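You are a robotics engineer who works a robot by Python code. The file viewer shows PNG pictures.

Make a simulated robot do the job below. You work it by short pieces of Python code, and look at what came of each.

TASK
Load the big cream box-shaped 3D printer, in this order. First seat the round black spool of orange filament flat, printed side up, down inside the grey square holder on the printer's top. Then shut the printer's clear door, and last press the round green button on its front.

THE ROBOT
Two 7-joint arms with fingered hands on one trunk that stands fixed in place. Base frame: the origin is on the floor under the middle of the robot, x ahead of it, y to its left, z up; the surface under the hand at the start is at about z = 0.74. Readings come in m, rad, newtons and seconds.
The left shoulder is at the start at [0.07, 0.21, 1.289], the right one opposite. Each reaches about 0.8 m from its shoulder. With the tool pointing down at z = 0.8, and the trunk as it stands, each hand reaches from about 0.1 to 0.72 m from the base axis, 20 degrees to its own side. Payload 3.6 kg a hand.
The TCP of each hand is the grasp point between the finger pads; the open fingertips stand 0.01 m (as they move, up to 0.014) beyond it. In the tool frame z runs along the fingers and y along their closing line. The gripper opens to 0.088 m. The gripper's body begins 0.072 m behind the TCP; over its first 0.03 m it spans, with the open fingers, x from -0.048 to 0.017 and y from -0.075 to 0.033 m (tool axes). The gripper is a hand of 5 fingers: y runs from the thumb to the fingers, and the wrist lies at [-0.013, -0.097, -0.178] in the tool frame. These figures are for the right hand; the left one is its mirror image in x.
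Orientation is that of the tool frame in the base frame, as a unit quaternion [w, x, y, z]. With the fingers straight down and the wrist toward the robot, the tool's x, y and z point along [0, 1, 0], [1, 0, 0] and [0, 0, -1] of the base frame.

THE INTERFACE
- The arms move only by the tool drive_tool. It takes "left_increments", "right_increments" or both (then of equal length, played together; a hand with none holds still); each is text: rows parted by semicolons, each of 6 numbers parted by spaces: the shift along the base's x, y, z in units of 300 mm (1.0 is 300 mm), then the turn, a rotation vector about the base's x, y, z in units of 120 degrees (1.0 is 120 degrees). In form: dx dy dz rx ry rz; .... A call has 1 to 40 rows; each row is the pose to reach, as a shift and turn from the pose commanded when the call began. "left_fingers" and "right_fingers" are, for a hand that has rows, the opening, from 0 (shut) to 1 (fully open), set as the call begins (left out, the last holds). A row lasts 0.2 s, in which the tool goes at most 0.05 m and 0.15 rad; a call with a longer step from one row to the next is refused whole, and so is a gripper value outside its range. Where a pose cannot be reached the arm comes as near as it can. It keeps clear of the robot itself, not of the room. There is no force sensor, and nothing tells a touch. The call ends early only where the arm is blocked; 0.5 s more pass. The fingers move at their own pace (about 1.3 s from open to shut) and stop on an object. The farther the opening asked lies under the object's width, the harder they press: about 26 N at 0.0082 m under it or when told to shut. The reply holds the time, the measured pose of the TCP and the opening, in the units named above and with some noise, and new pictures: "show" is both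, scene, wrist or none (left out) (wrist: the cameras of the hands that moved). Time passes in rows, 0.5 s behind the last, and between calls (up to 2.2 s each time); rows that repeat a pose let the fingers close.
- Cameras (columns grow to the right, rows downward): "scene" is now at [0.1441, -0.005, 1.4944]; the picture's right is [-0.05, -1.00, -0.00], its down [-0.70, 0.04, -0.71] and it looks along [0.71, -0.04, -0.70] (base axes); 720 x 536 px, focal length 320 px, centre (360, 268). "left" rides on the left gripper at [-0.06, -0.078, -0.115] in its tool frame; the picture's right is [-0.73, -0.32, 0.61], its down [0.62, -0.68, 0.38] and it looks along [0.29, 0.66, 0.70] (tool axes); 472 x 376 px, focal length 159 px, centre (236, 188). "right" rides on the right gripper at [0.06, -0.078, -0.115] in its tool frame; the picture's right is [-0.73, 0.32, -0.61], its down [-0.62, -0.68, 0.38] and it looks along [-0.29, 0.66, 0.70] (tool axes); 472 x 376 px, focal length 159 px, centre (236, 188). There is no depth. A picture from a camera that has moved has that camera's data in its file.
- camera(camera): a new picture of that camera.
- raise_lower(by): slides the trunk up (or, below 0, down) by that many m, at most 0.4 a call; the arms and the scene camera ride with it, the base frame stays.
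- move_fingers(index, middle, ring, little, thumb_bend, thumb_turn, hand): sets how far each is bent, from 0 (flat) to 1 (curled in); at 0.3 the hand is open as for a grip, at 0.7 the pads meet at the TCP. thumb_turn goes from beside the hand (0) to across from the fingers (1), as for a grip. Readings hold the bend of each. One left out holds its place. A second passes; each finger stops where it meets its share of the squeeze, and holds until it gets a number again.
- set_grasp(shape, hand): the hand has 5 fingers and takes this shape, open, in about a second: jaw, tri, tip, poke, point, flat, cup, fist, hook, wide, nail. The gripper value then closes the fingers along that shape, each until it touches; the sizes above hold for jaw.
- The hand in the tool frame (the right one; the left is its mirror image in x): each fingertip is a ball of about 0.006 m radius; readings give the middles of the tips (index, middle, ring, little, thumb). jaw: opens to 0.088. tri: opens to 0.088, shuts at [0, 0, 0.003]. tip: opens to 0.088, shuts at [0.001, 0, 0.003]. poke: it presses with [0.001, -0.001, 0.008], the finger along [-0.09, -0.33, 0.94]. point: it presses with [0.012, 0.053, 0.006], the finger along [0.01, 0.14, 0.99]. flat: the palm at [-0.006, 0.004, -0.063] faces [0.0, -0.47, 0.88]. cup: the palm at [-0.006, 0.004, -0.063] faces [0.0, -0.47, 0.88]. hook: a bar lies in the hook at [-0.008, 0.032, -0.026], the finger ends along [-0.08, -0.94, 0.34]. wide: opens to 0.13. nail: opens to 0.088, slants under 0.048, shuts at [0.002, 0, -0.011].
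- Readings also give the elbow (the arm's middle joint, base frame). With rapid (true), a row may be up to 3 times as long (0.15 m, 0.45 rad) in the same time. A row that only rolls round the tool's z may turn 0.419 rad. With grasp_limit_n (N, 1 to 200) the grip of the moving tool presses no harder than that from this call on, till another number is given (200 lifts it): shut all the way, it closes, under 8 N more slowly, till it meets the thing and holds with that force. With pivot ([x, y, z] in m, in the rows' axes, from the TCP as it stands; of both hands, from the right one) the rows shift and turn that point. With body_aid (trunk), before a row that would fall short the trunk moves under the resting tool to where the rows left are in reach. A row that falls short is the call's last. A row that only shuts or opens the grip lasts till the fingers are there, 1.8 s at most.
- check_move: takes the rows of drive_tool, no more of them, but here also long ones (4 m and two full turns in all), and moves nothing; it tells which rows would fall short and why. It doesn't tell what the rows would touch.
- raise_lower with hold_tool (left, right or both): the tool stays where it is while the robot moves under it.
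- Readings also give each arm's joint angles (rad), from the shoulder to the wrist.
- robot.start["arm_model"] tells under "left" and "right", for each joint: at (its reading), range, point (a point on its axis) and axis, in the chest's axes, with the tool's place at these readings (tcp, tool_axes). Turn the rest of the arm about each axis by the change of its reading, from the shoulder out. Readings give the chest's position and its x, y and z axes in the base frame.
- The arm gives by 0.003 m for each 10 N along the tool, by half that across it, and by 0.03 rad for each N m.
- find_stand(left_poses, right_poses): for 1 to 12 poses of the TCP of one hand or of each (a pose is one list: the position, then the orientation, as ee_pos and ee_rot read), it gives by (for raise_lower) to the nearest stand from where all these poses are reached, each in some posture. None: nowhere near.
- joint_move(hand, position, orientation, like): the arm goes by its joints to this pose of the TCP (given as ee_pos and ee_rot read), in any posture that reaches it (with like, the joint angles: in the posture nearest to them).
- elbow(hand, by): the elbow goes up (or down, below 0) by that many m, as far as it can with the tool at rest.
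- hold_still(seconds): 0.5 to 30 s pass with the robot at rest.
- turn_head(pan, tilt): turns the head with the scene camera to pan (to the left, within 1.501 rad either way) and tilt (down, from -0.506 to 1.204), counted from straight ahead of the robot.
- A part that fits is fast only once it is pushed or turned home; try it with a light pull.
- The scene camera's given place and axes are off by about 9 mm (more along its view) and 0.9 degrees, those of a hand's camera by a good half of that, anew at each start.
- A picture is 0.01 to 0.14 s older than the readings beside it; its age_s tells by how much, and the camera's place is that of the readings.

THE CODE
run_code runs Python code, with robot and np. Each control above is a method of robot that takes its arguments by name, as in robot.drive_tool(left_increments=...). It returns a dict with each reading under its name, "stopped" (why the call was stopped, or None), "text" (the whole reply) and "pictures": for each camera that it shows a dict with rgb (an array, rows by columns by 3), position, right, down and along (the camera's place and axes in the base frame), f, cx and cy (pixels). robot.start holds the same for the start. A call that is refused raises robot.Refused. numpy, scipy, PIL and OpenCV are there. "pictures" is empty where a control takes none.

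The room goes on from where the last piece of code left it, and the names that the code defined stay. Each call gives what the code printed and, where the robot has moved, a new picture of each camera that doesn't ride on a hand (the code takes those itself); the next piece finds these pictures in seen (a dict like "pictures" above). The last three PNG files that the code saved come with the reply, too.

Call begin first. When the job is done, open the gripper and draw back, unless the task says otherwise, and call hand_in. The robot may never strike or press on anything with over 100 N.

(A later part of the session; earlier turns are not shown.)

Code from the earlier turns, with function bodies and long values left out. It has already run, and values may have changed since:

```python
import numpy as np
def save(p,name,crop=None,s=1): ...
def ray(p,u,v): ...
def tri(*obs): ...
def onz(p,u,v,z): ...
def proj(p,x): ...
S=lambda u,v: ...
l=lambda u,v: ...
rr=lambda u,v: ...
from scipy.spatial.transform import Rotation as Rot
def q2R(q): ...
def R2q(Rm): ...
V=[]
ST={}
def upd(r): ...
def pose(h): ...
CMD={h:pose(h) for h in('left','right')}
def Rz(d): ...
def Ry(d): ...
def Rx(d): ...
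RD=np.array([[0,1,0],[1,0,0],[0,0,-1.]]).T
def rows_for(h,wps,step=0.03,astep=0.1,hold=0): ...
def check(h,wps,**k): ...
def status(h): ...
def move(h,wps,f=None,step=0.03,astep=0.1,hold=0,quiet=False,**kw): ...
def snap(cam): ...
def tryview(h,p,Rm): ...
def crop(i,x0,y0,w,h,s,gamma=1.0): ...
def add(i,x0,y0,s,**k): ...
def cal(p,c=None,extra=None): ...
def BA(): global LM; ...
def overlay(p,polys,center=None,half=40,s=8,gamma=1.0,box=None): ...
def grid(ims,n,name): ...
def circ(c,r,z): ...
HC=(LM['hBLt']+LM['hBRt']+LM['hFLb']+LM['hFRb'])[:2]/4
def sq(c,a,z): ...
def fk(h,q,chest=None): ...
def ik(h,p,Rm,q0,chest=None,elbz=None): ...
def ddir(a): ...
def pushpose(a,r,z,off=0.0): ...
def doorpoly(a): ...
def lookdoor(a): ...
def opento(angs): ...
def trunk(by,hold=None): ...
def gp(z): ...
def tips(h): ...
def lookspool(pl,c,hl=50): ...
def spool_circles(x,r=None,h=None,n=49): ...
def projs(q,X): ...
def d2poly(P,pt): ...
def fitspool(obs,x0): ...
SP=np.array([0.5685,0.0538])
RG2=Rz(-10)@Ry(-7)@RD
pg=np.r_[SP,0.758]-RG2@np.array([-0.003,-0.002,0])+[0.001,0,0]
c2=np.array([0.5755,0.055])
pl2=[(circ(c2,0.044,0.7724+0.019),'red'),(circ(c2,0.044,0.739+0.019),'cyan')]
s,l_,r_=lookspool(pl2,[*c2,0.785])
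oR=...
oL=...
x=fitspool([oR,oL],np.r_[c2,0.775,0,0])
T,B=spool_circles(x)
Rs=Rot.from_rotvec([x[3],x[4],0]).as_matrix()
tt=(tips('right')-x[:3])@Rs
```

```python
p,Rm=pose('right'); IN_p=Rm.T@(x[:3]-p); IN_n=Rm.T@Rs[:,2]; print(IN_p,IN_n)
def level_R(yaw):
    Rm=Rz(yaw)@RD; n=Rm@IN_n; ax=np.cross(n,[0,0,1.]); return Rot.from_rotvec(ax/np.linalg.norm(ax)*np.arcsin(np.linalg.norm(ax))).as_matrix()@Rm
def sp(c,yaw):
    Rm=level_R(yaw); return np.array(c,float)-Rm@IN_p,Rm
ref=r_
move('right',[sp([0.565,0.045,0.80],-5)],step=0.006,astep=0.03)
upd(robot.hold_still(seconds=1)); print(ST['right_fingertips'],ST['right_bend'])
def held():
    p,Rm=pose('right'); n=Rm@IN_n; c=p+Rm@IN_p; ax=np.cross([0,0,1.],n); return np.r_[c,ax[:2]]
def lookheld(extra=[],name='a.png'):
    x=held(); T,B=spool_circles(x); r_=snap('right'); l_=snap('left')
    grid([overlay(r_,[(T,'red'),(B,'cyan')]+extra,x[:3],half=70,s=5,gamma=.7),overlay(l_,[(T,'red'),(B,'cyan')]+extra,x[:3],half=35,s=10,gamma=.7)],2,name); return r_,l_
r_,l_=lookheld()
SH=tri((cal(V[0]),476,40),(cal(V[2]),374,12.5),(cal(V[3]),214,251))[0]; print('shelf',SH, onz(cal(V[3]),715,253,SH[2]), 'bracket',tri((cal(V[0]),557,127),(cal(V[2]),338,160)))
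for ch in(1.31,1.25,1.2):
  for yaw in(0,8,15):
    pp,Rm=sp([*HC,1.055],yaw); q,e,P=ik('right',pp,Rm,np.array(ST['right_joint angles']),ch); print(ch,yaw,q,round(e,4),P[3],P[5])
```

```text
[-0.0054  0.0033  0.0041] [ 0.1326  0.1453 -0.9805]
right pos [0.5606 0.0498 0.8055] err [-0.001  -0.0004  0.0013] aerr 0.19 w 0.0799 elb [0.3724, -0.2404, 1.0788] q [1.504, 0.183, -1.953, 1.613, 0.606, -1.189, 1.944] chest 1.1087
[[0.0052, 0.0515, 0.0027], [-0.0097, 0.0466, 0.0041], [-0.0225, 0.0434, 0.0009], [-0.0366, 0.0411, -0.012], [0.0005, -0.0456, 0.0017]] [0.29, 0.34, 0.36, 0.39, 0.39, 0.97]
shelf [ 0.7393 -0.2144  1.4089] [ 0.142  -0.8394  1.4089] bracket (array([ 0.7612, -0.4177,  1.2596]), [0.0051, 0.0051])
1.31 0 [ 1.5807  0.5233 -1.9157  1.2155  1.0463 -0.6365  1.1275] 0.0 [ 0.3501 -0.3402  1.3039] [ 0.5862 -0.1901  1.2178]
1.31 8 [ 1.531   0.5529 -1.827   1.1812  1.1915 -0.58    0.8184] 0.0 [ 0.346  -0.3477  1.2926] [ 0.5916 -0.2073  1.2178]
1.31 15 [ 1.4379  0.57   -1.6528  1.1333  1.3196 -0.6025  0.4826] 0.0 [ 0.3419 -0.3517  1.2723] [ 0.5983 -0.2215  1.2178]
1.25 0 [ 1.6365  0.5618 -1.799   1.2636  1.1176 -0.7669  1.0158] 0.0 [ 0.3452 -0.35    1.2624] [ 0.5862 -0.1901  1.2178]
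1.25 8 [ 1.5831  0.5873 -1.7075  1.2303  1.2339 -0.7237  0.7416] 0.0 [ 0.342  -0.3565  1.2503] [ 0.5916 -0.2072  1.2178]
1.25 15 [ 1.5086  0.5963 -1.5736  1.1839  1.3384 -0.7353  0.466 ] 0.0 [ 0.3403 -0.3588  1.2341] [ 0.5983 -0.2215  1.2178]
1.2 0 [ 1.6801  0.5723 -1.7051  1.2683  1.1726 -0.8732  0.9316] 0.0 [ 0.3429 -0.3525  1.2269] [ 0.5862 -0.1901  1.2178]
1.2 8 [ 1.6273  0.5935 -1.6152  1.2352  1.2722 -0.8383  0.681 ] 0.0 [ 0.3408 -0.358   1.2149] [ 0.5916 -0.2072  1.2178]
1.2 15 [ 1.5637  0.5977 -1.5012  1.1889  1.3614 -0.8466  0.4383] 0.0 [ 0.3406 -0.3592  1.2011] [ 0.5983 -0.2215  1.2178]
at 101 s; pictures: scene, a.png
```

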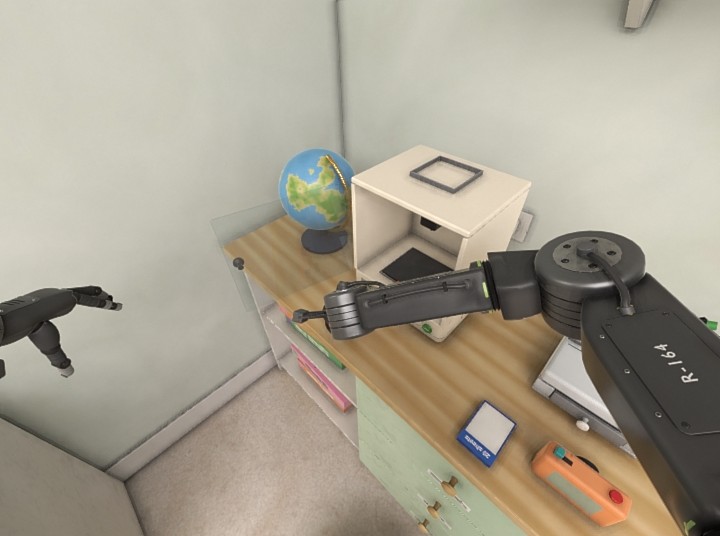

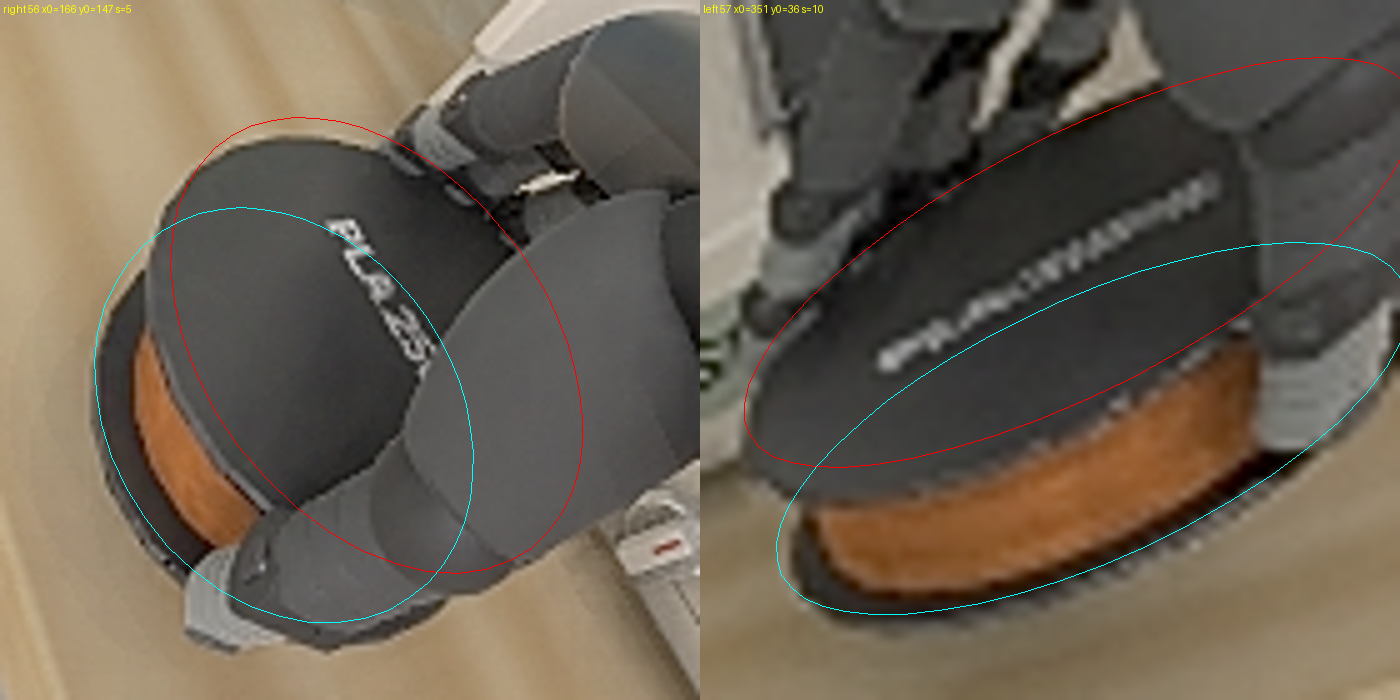

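```python
oR=(r_,(166,147,5),[(280,137),(220,150),(175,190),(152,250),(156,320),(185,400),(225,465),(268,505),(360,150)],[(90,390),(100,330),(125,290),(100,470),(135,535),(178,585)])
oL=(l_,(351,36,10),[(45,440),(75,490),(150,503),(260,485),(380,425),(500,340),(440,95)],[(90,560),(125,615),(200,633),(330,615),(480,555),(620,470)])
x2=fitspool([oR,oL],held()); fitspool([oR],x2)
def report(x):
    Rs=Rot.from_rotvec([x[3],x[4],0]).as_matrix(); tt=(tips('right')-x[:3])@Rs
    print(np.c_[np.hypot(tt[:,0],tt[:,1]),np.degrees(np.arctan2(tt[:,1],tt[:,0])),tt[:,2]])
    p,Rm=pose('right'); print('in hand',Rm.T@(x[:3]-p),Rm.T@Rs[:,2]); return Rm.T@(x[:3]-p),Rm.T@Rs[:,2]
IN_p,IN_n=report(x2)
upd(robot.hold_still(seconds=3)); print(ST['right_fingertips'],ST['right_bend'])
r_,l_=lookheld()
```

```text
c [0.562  0.0444 0.799 ] tilt [-4.6559  2.4241] rms 0.5777147291542006 bottom z 0.7785208543075263 0.7865640626699615
c [0.5604 0.0443 0.8011] tilt [-4.9396  2.7228] rms 0.26366329598396626 bottom z 0.7803696565684374 0.7890168677264149
[[  0.0496   5.5319   0.0147]
 [  0.0448 -11.4768   0.0093]
 [  0.0448 -28.9058   0.009 ]
 [  0.0504 -48.4433   0.0179]
 [  0.0472 167.0293  -0.0029]]
in hand [-0.006   0.0011  0.006 ] [ 0.2175  0.181  -0.9592]
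[[0.0052, 0.049, 0.0034], [-0.0105, 0.0446, 0.0044], [-0.0229, 0.0411, 0.0009], [-0.0356, 0.0414, -0.0125], [-0.0009, -0.0471, 0.0011]] [0.3, 0.34, 0.38, 0.4, 0.37, 0.98]
at 104 s; pictures: scene, a.png
```

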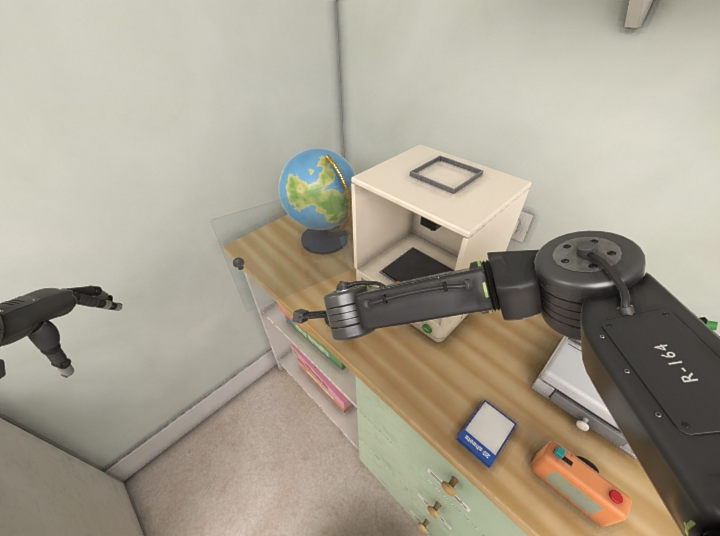

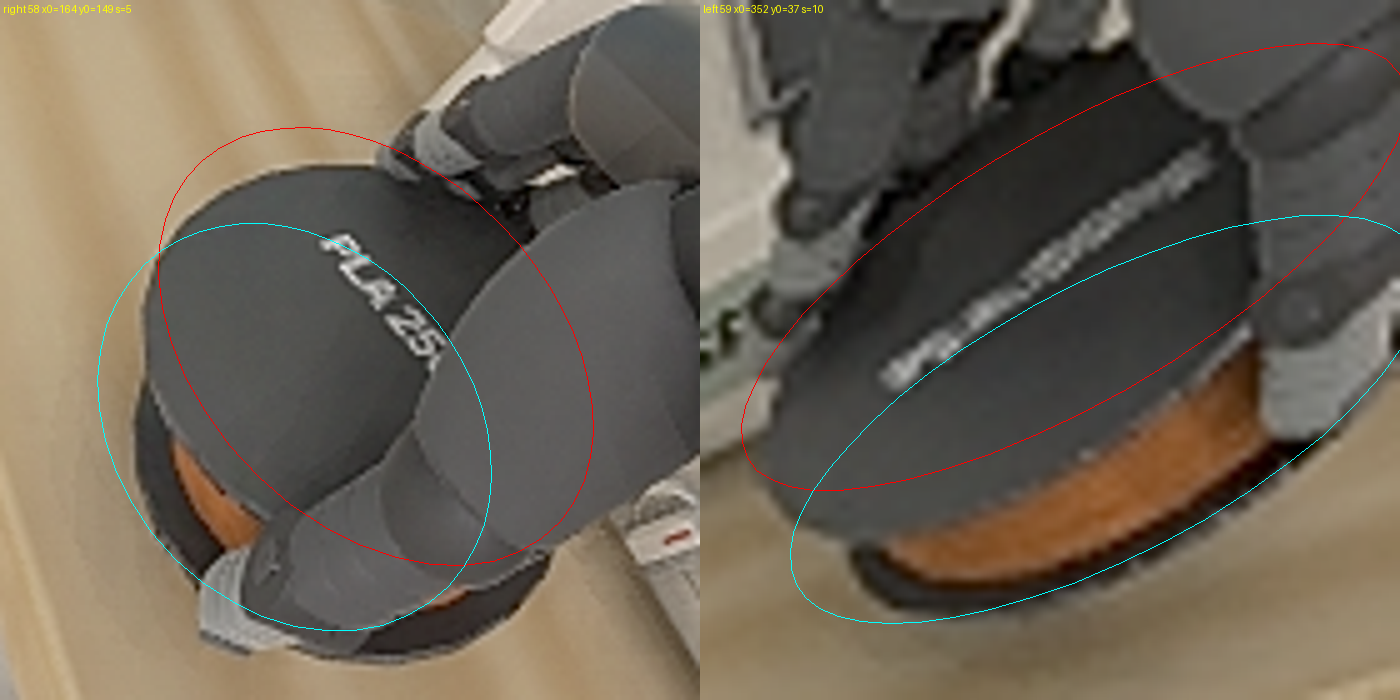

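```python
p,Rm=CMD['right']
move('right',[([0.568,0.035,0.782],Rm),([0.568,0.035,0.765],Rm)],step=0.008)
print(ST['right_fingertips'],ST['right_bend'])
r_,l_=lookheld(name='b.png')
move('right',[(CMD['right'][0],Rm)],f=0.92,hold=6)
upd(robot.hold_still(seconds=0.5))
c3=np.array([0.569,0.03])
pl2=[(circ(c3,0.044,0.7724),'red'),(circ(c3,0.044,0.739),'cyan')]
r_=snap('right'); l_=snap('left')
grid([overlay(r_,pl2,[*c3,.76],half=70,s=5,gamma=.7),overlay(l_,pl2,[*c3,.76],half=35,s=10,gamma=.7)],2,'a.png')
```

```text
right pos [0.5653 0.0341 0.7672] err [-0.0027 -0.0009  0.0022] aerr 0.64 w 0.0784 elb [0.3701, -0.2436, 1.0536] q [1.433, 0.199, -1.995, 1.553, 0.524, -1.119, 1.97] chest 1.1095
[[0.0047, 0.0511, 0.0009], [-0.0088, 0.0456, 0.0039], [-0.0234, 0.0419, 0.0012], [-0.0354, 0.0401, -0.012], [0.0009, -0.0448, 0.0021]] [0.28, 0.33, 0.37, 0.4, 0.39, 0.97]
right pos [0.5656 0.0347 0.765 ] err [-0.0024 -0.0003  0.    ] aerr 0.23 w 0.1198 elb [0.3694, -0.2434, 1.0554] q [1.431, 0.195, -1.995, 1.552, 0.525, -1.119, 1.969] chest 1.1094
at 110 s; pictures: scene, b.png, a.png
```

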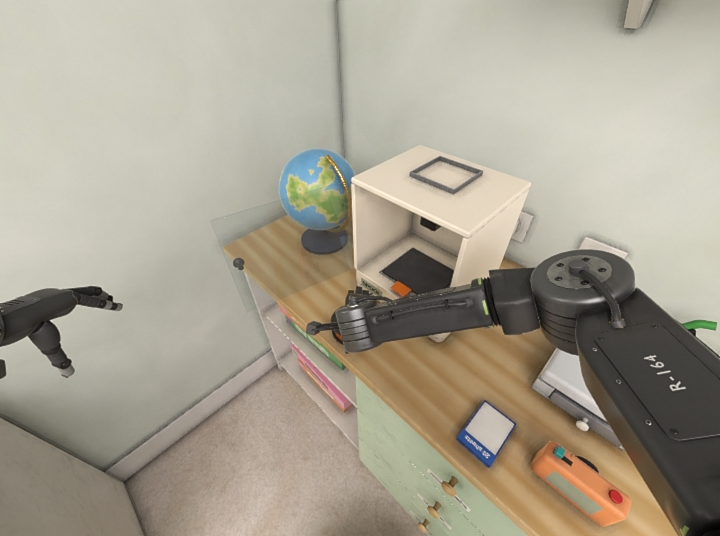

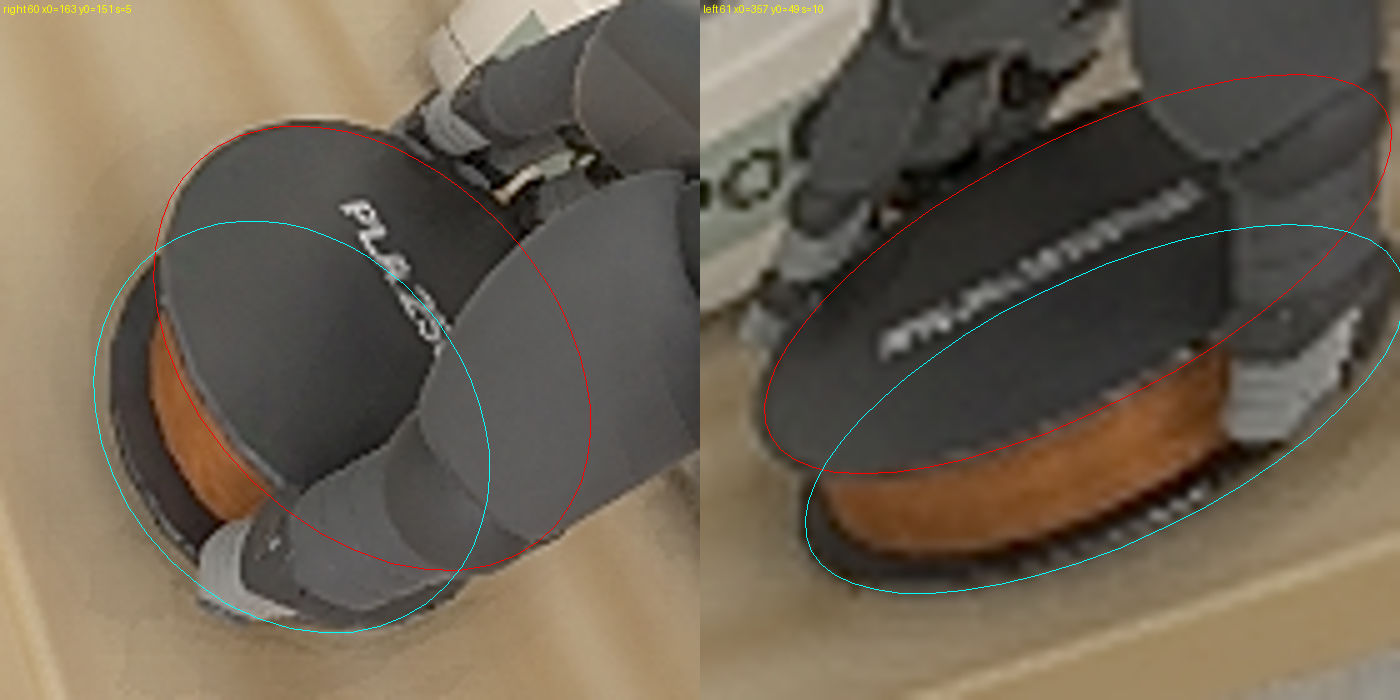

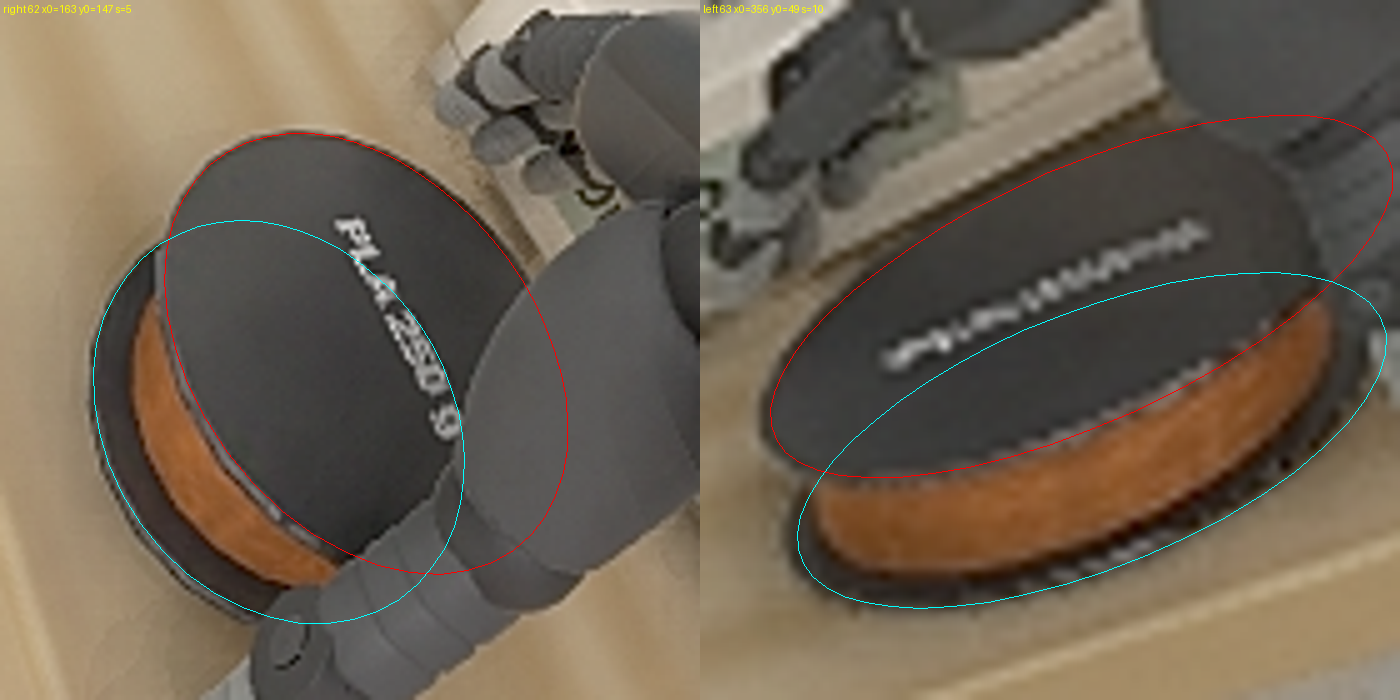

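```python
SP=np.array([0.5685,0.0315])
RG3=Rz(3)@Ry(-3)@Rx(1.5)@RD
pg=np.r_[SP,0.7535]-RG3@np.array([-0.003,0.001,0])+[0.002,-0.0008,0]
move('right',[(pg+[0,0,0.010],RG3),(pg,RG3)],step=0.003,astep=0.04)
print(tips('right'))
move('right',[(pg,RG3)],f=0.82,hold=3); print(ST['right_fingertips'],ST['right_bend'])
move('right',[(pg,RG3)],f=0.0,hold=12,grasp_limit_n=18)
for k in range(3):
    upd(robot.hold_still(seconds=1.0)); print(ST['right_fingertips'],ST['right_bend'],ST['right_grip_width'])
print(tips('right'))
pl2=[(circ(SP,0.044,0.7724),'red'),(circ(SP,0.044,0.739),'cyan')]
r_=snap('right'); l_=snap('left')
grid([overlay(r_,pl2,[*SP,.76],half=70,s=5,gamma=.7),overlay(l_,pl2,[*SP,.76],half=35,s=10,gamma=.7)],2,'a.png')
```

```text
right pos [0.5662 0.0333 0.7551] err [-0.0031 -0.0003  0.0016] aerr 0.35 w 0.1198 elb [0.3739, -0.2356, 1.0612] q [1.452, 0.171, -2.012, 1.466, 0.688, -1.016, 1.712] chest 1.1094
[[ 0.6304  0.0416  0.7666]
 [ 0.6324  0.0267  0.7657]
 [ 0.6327  0.013   0.7681]
 [ 0.6284 -0.0012  0.7854]
 [ 0.4997  0.0294  0.7595]]
right pos [0.5661 0.0334 0.7549] err [-0.0032 -0.0002  0.0014] aerr 0.39 w 0.1056 elb [0.3739, -0.2356, 1.0612] q [1.452, 0.171, -2.012, 1.466, 0.688, -1.016, 1.712] chest 1.1094
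[[0.0049, 0.0594, -0.0031], [-0.0096, 0.0587, -0.0019], [-0.0227, 0.0599, -0.0051], [-0.0358, 0.0568, -0.0229], [0.0, -0.0596, -0.0044]] [0.23, 0.24, 0.23, 0.15, 0.0, 1.0]
right pos [0.5661 0.034  0.7577] err [-0.0032  0.0004  0.0042] aerr 0.31 w 0.0857 elb [0.377, -0.2326, 1.0662] q [1.457, 0.164, -2.025, 1.461, 0.693, -1.009, 1.714] chest 1.1124
[[0.0058, 0.0562, -0.0005], [-0.0103, 0.0402, 0.0042], [-0.0233, 0.038, 0.0], [-0.036, 0.0397, -0.0125], [0.0007, -0.0513, -0.0001]] [0.24, 0.39, 0.41, 0.4, 0.38, 0.97] 0.0855
[[0.0051, 0.055, 0.0003], [-0.0103, 0.0402, 0.0042], [-0.0233, 0.038, 0.0], [-0.036, 0.0397, -0.0125], [-0.0001, -0.0511, 0.0002]] [0.25, 0.39, 0.41, 0.4, 0.37, 0.97] 0.0856
[[0.0054, 0.0543, 0.0017], [-0.0083, 0.0406, 0.0039], [-0.0229, 0.039, 0.0012], [-0.036, 0.0397, -0.0125], [-0.0001, -0.0511, 0.0002]] [0.27, 0.39, 0.4, 0.4, 0.37, 0.97] 0.0862
[[ 0.62    0.0421  0.7593]
 [ 0.6072  0.0278  0.756 ]
 [ 0.6063  0.0131  0.7582]
 [ 0.6069 -0.0003  0.7716]
 [ 0.5152  0.0312  0.7547]]
at 120 s; pictures: scene, a.png
```

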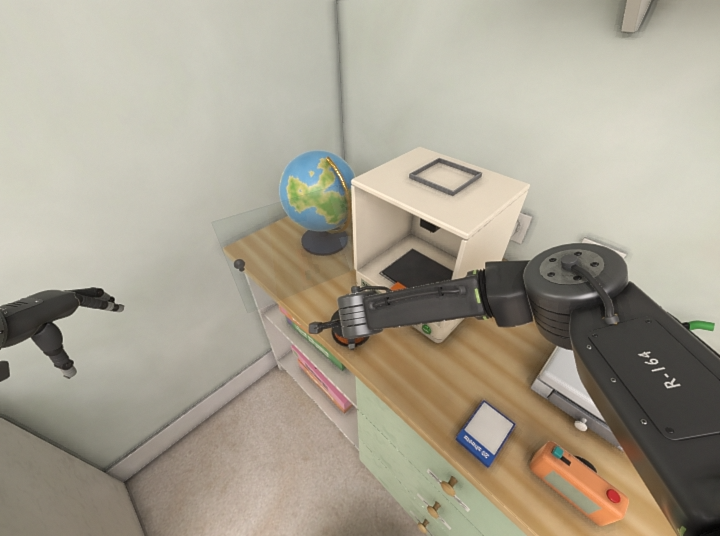

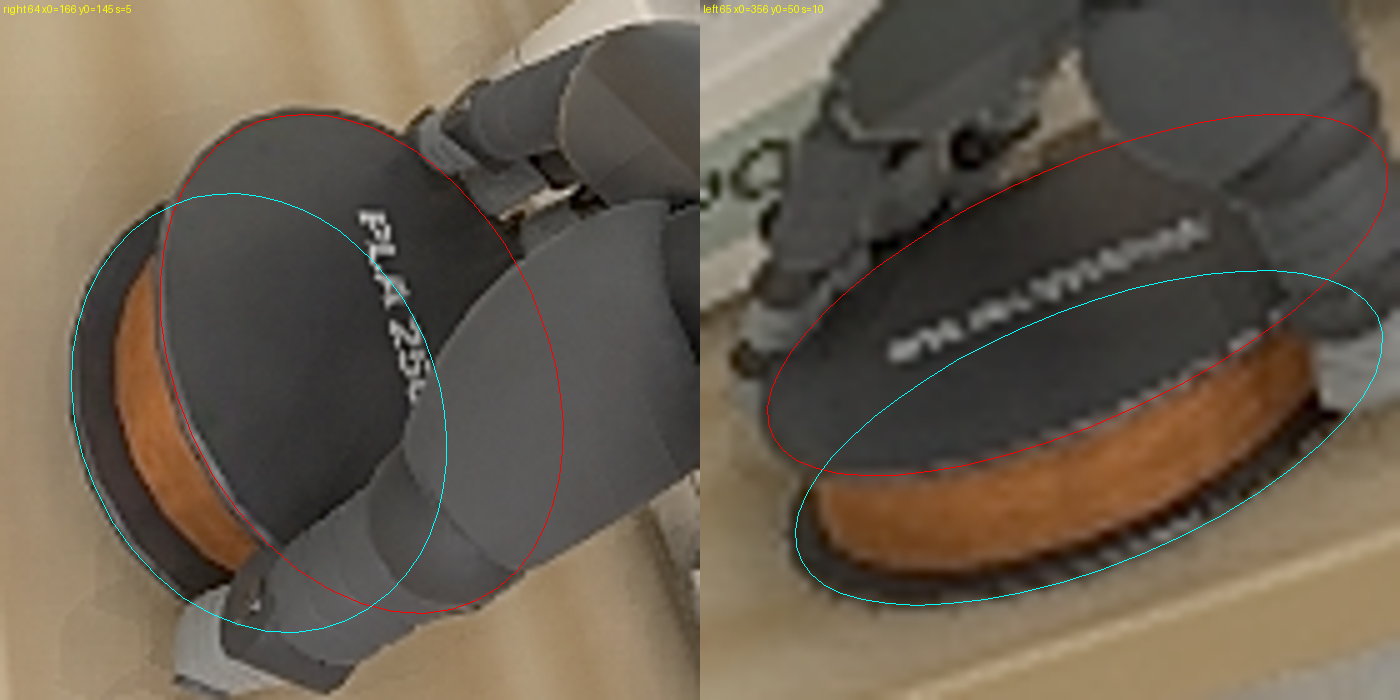

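```python
p,Rm=pose('right'); IN_p=Rm.T@(np.r_[SP,0.7557]-p); IN_n=Rm.T@np.array([0,0,1.])
move('right',[(CMD['right'][0]+[0,0,0.018],RG3)],step=0.004)
ims=[]
for k in range(4):
    print(ST['right_fingertips'],ST['right_bend'],ST['right_grip_width'])
    x=held(); T,B=spool_circles(x); r_=snap('right'); ims.append(overlay(r_,[(T,'red'),(B,'cyan')],x[:3],half=70,s=4,gamma=.7))
    if k<3: upd(robot.hold_still(seconds=1.5))
grid(ims,2,'b.png')
r_,l_=lookheld()
```

```text
right pos [0.5681 0.0345 0.772 ] err [-0.0012  0.0009  0.0005] aerr 0.13 w 0.0846 elb [0.3729, -0.2377, 1.0733] q [1.484, 0.176, -2.005, 1.492, 0.714, -1.033, 1.702] chest 1.1146
[[0.0055, 0.049, 0.0019], [-0.009, 0.0377, 0.0042], [-0.0228, 0.0368, 0.0016], [-0.036, 0.0397, -0.0125], [-0.0001, -0.0516, 0.0011]] [0.3, 0.4, 0.42, 0.4, 0.37, 0.97] 0.0846
[[0.0055, 0.049, 0.0019], [-0.009, 0.0377, 0.0042], [-0.0236, 0.0362, 0.0011], [-0.036, 0.0397, -0.0125], [0.0007, -0.0504, 0.001]] [0.3, 0.4, 0.42, 0.4, 0.38, 0.97] 0.085
[[0.0055, 0.049, 0.0019], [-0.009, 0.0377, 0.0042], [-0.0236, 0.0362, 0.0011], [-0.036, 0.0397, -0.0125], [0.0007, -0.0504, 0.001]] [0.3, 0.4, 0.42, 0.4, 0.38, 0.97] 0.085
[[0.0055, 0.049, 0.0019], [-0.009, 0.0377, 0.0042], [-0.0236, 0.0362, 0.0011], [-0.036, 0.0397, -0.0125], [0.0007, -0.0504, 0.001]] [0.3, 0.4, 0.42, 0.4, 0.38, 0.97] 0.0851
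at 126 s; pictures: scene, b.png, a.png
```

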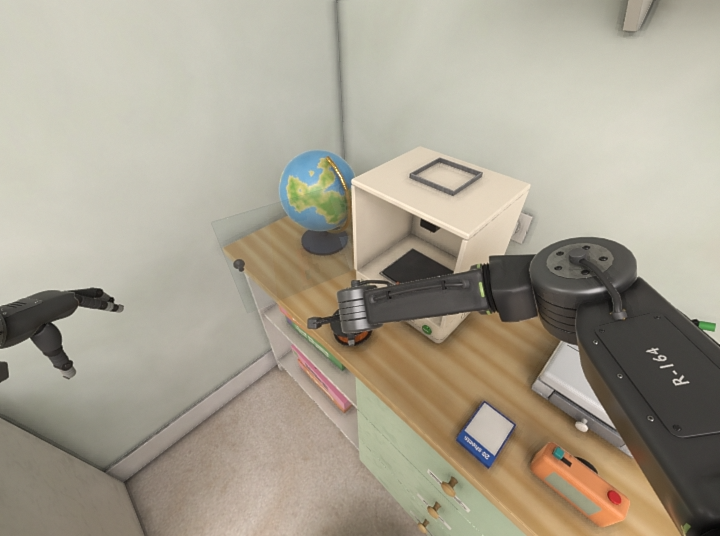

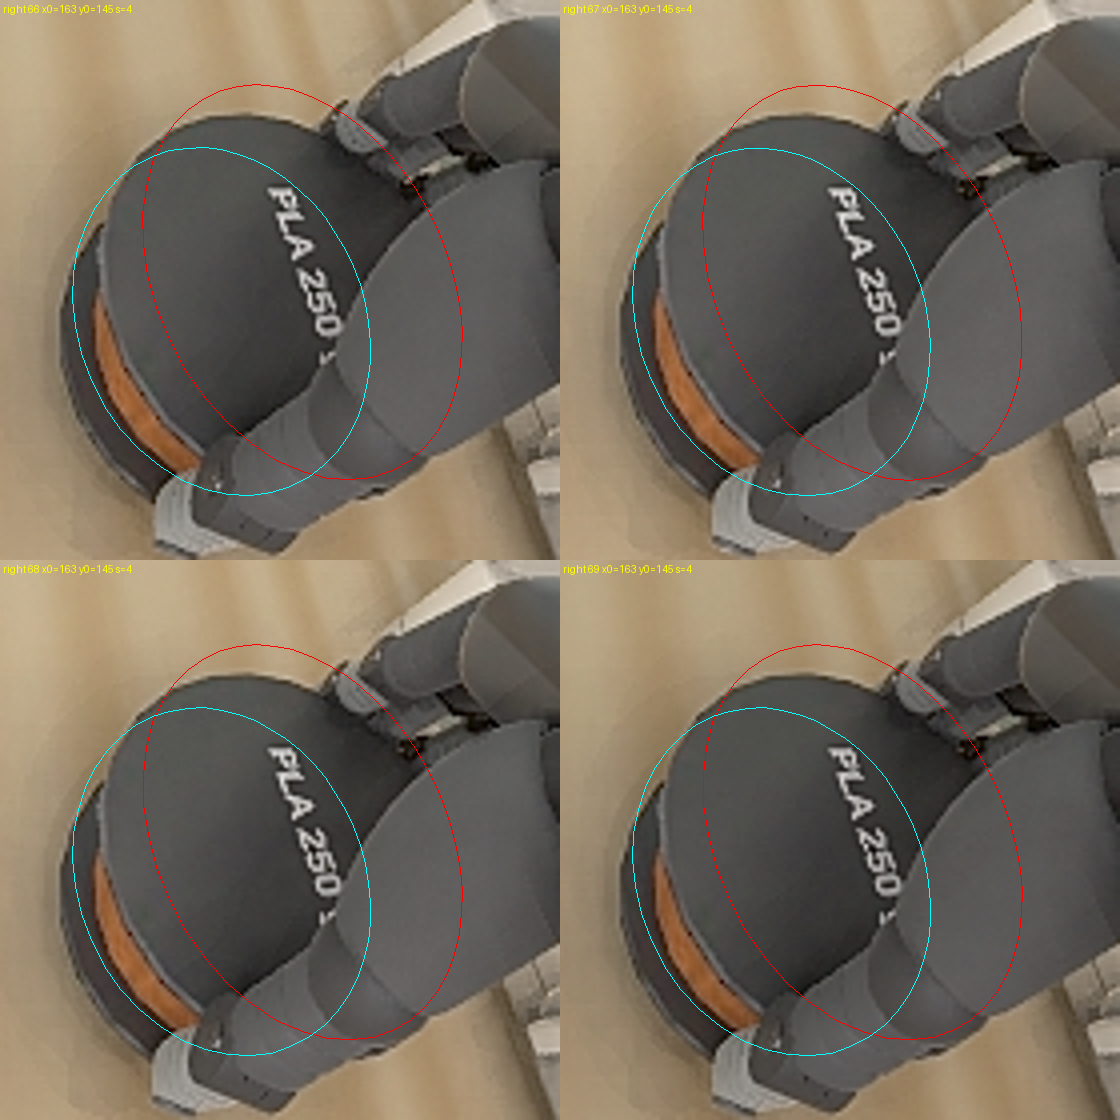

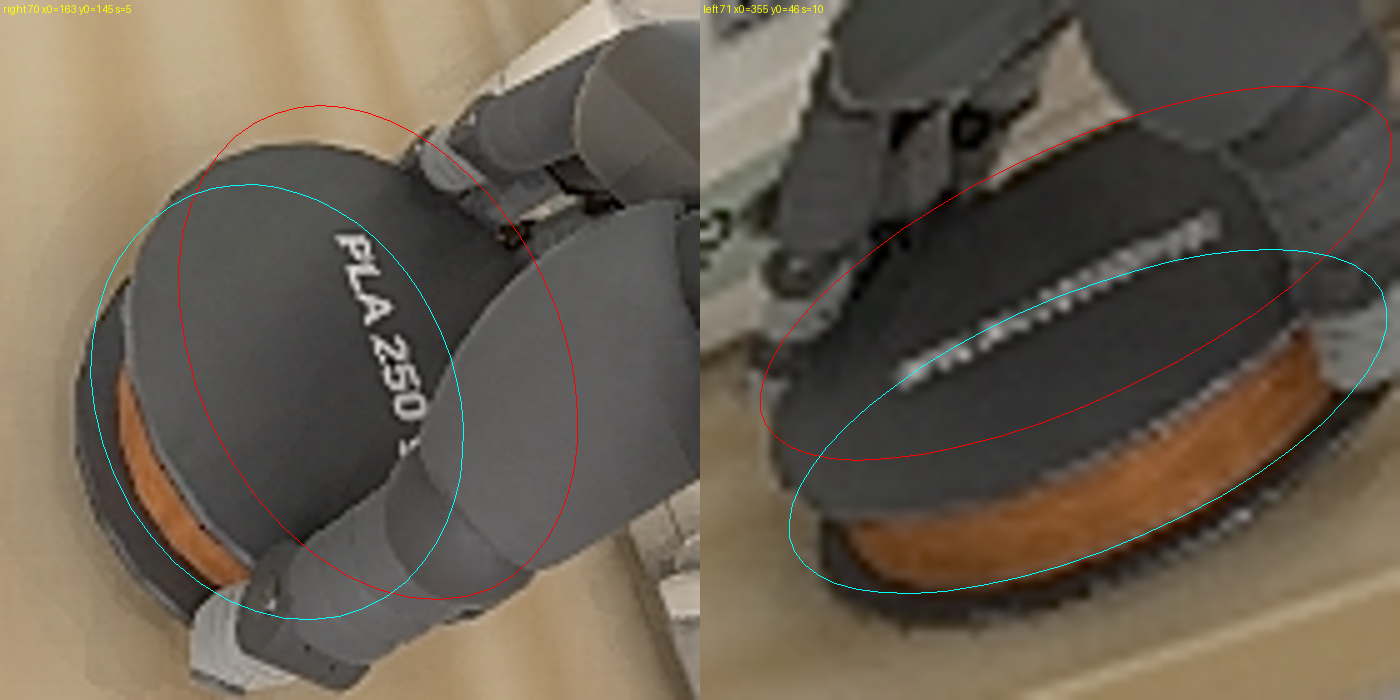

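```python
move('right',[(pg+[0,0,0.006],RG3)],step=0.004)
move('right',[(CMD['right'][0],RG3)],f=0.95,hold=6)
upd(robot.hold_still(seconds=0.5))
r_=snap('right'); l_=snap('left')
grid([overlay(r_,pl2,[*SP,.76],half=70,s=5,gamma=.7),overlay(l_,pl2,[*SP,.76],half=35,s=10,gamma=.7)],2,'a.png')
# side view of the free left hand, to see the finger profiles
robot.turn_head(pan=0.9,tilt=0.65)
s=snap('scene'); overlay(s,[([t],'lime') for t in tips('left')],pose('left')[0],half=80,s=6,gamma=.7).save('b.png')
robot.turn_head(pan=0.0,tilt=0.75)
```

```text
right pos [0.5688 0.0347 0.7635] err [-0.0005  0.0011  0.004 ] aerr 0.46 w 0.0852 elb [0.3724, -0.2378, 1.0683] q [1.461, 0.173, -2.007, 1.475, 0.688, -1.023, 1.71] chest 1.1136
right pos [0.5681 0.0344 0.7607] err [-0.0012  0.0008  0.0012] aerr 0.29 w 0.1235 elb [0.3735, -0.2345, 1.0641] q [1.457, 0.168, -2.011, 1.468, 0.693, -1.023, 1.705] chest 1.1138
at 133 s; pictures: scene, a.png, b.png
```

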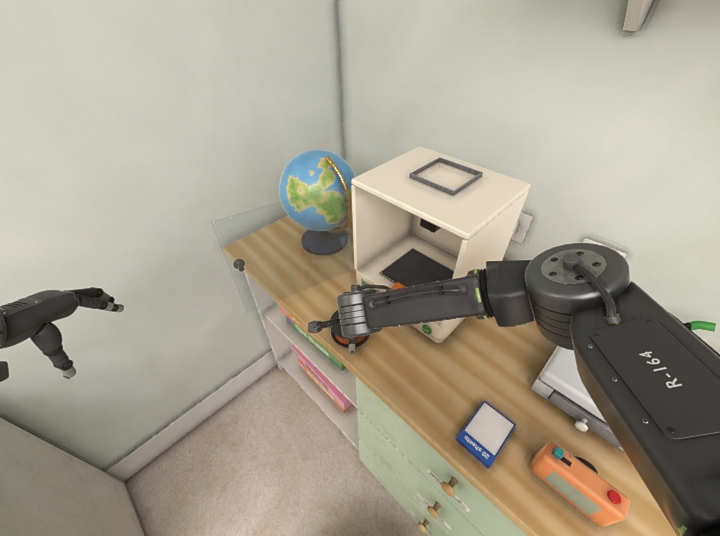

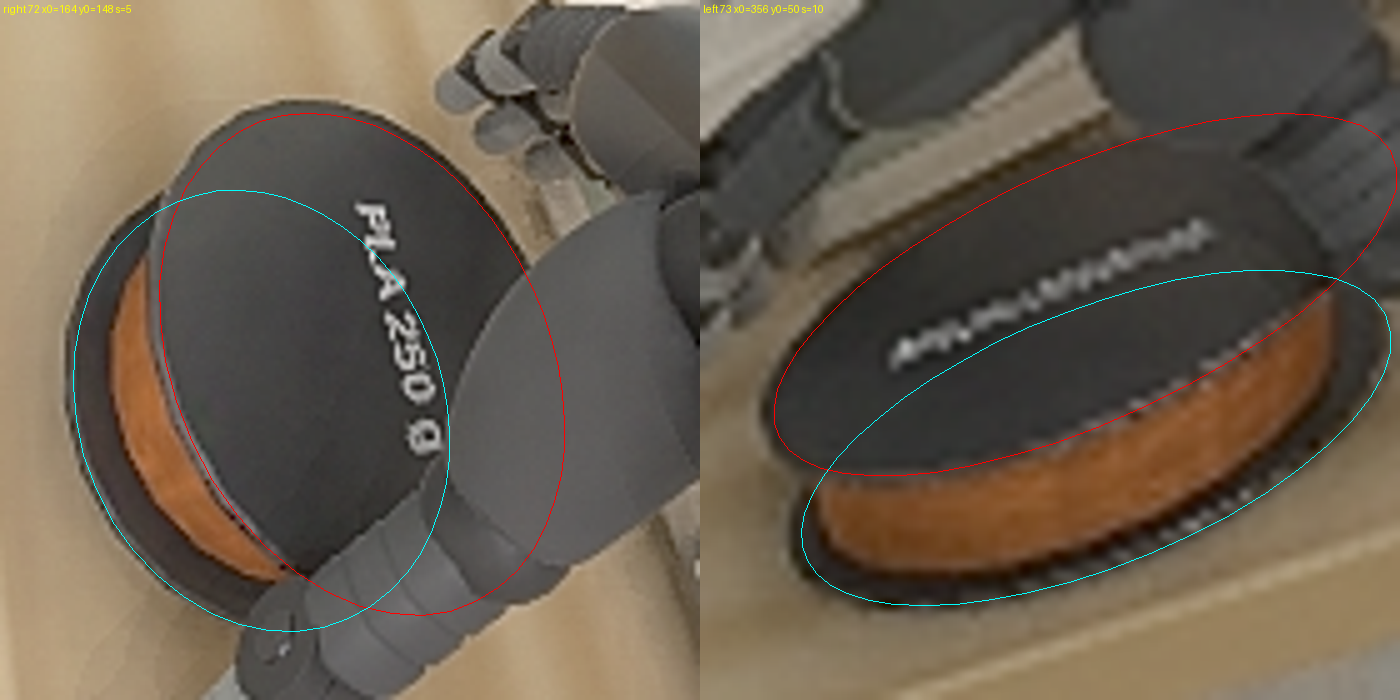

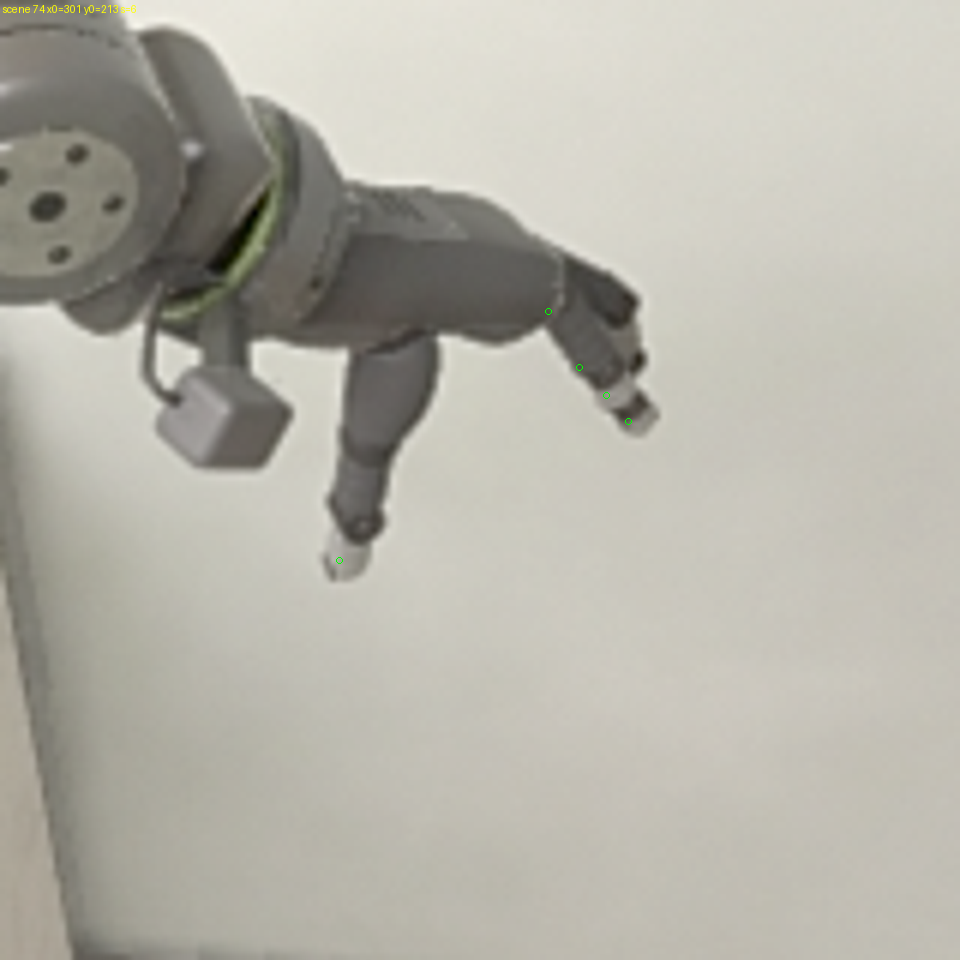

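```python
SP=np.array([0.5702,0.0330])
RG4=Rz(3)@Ry(-4)@Rx(1)@RD
pg=np.r_[SP,0.7575]-RG4@np.array([-0.004,-0.008,0])+[0.001,-0.0008,0]; pg[2]=0.7575
move('right',[(CMD['right'][0],RG3)],f=1.0,hold=2,quiet=True)
move('right',[(pg,RG4)],step=0.003,astep=0.04)
def mf(**k):
    r=upd(robot.move_fingers(hand='right',**k)); print(ST['right_fingertips'],ST['right_bend'])
mf(index=0.3,middle=0.3,ring=0.3)
mf(index=0.44,middle=0.44,ring=0.44)
upd(robot.hold_still(seconds=1.0)); print(ST['right_fingertips'],ST['right_bend']); print(tips('right'))
pl2=[(circ(SP,0.044,0.7724),'red'),(circ(SP,0.044,0.739),'cyan')]
def look2(pl,c,name='a.png'):
    r_=snap('right'); l_=snap('left'); pl=pl+[([t],'lime') for t in tips('right')]
    grid([overlay(r_,pl,c,half=70,s=5,gamma=.7),overlay(l_,pl,c,half=44,s=8,gamma=.7)],2,name); return r_,l_
r_,l_=look2(pl2,[*SP,.76])
```

```text
right pos [0.5771 0.0364 0.76  ] err [-0.0019 -0.0002  0.0025] aerr 0.31 w 0.1297 elb [0.3722, -0.2301, 1.0597] q [1.447, 0.148, -2.007, 1.419, 0.689, -1.007, 1.689] chest 1.1138
[[0.0048, 0.0559, -0.0014], [-0.0084, 0.0517, 0.0033], [-0.0221, 0.0513, -0.0002], [-0.0394, 0.0657, -0.0328], [-0.0003, -0.0707, -0.0127]] [0.24, 0.3, 0.3, 0.0, 0.0, 1.0]
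[[0.005, 0.0485, 0.0017], [-0.0096, 0.0346, 0.0031], [-0.0231, 0.0363, 0.0003], [-0.0394, 0.0657, -0.0328], [-0.0003, -0.0707, -0.0127]] [0.3, 0.43, 0.44, 0.0, 0.0, 1.0]
[[0.005, 0.0485, 0.0017], [-0.0096, 0.0346, 0.0031], [-0.0229, 0.0354, -0.0005], [-0.0394, 0.0657, -0.0328], [0.0001, -0.0709, -0.0136]] [0.3, 0.44, 0.44, 0.0, 0.0, 1.0]
[[ 0.6257  0.0439  0.7622]
 [ 0.6127  0.0287  0.7596]
 [ 0.614   0.0153  0.7629]
 [ 0.6428 -0.0004  0.7969]
 [ 0.5059  0.0325  0.7692]]
at 139 s; pictures: scene, a.png
```

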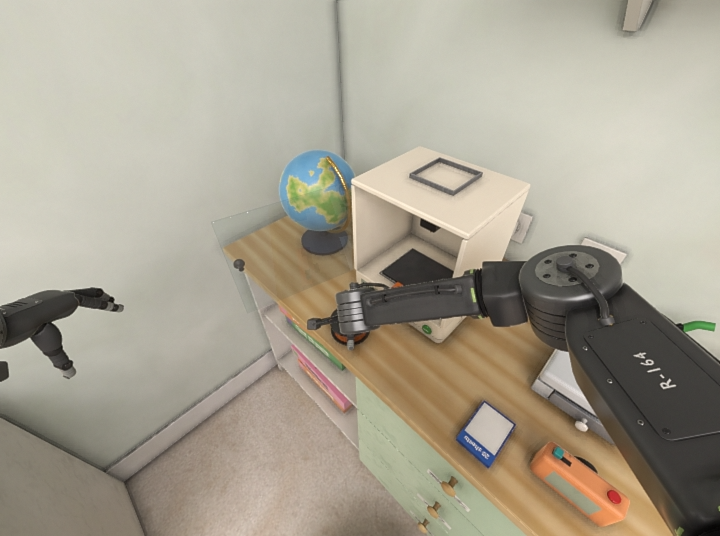

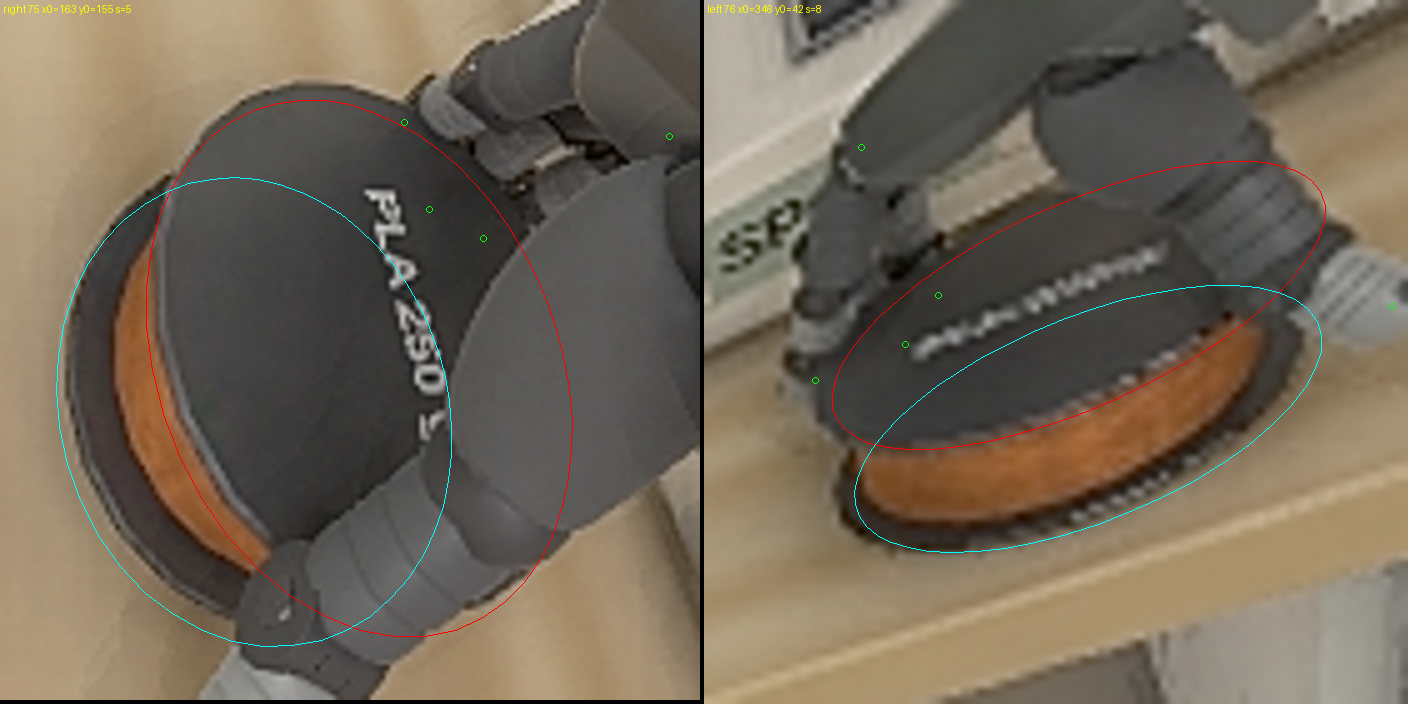

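```python
move('right',[(CMD['right'][0]+[-0.003,0,0],RG4)],f=1.0,hold=5,quiet=True)
SP=np.array([0.5742,0.0338])
RG5=Rz(3)@Ry(-3)@Rx(9)@RD
pg=np.r_[SP,0.7575]-RG5@np.array([-0.008,-0.001,0.003])+[0.0015,-0.0005,-0.0015]
move('right',[(pg,RG5)],step=0.003,astep=0.04)
print(tips('right'))
pl2=[(circ(SP,0.044,0.7724),'red'),(circ(SP,0.044,0.739),'cyan')]
look2(pl2,[*SP,.76],'b.png')
mf(middle=0.3,ring=0.3,thumb_bend=0.1)
mf(middle=0.7,ring=0.7,thumb_bend=0.7)
for k in range(2):
    upd(robot.hold_still(seconds=1.0)); print(ST['right_fingertips'],ST['right_bend'])
print(tips('right')); status('right')
r_,l_=look2(pl2,[*SP,.76])
```

```text
right pos [0.5746 0.0426 0.7603] err [-0.0015  0.0018  0.    ] aerr 0.16 w 0.1298 elb [0.3711, -0.2494, 1.0619] q [1.454, 0.215, -1.993, 1.473, 0.672, -0.899, 1.756] chest 1.1079
[[0.6431 0.0491 0.777 ]
 [0.6448 0.0346 0.773 ]
 [0.6459 0.0213 0.7759]
 [0.6411 0.002  0.79  ]
 [0.5036 0.0367 0.7701]]
[[0.0048, 0.0696, -0.0124], [-0.0104, 0.0506, 0.0033], [-0.0241, 0.0501, 0.0001], [-0.0394, 0.0657, -0.0328], [-0.0132, -0.0592, -0.0034]] [0.13, 0.3, 0.3, 0.0, 0.14, 1.0]
[[0.0048, 0.0696, -0.0124], [-0.0104, 0.0451, 0.0025], [-0.0312, 0.0367, 0.0021], [-0.0394, 0.0657, -0.0328], [-0.0092, -0.0501, 0.0005]] [0.13, 0.35, 0.41, 0.0, 0.07, 1.0]
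[[0.0048, 0.0696, -0.0124], [-0.0104, 0.0451, 0.0025], [-0.0311, 0.0386, 0.0023], [-0.0394, 0.0657, -0.0328], [-0.0097, -0.0492, 0.0003]] [0.13, 0.35, 0.4, 0.0, 0.04, 1.0]
[[0.0048, 0.0696, -0.0124], [-0.0104, 0.0451, 0.0025], [-0.0311, 0.0386, 0.0023], [-0.0394, 0.0657, -0.0328], [-0.0097, -0.0492, 0.0003]] [0.13, 0.35, 0.4, 0.0, 0.04, 1.0]
[[ 0.6428  0.047   0.779 ]
 [ 0.6199  0.0331  0.7606]
 [ 0.6147  0.0123  0.7572]
 [ 0.6408 -0.0001  0.7918]
 [ 0.5257  0.0283  0.7582]]
right pos [0.5742 0.0405 0.7625] err [-0.0019 -0.0003  0.0022] aerr 0.26 w 0.1057 elb [0.373, -0.2505, 1.0623] q [1.456, 0.215, -1.991, 1.475, 0.684, -0.899, 1.749] chest 1.1079
at 147 s; pictures: scene, b.png, a.png
```

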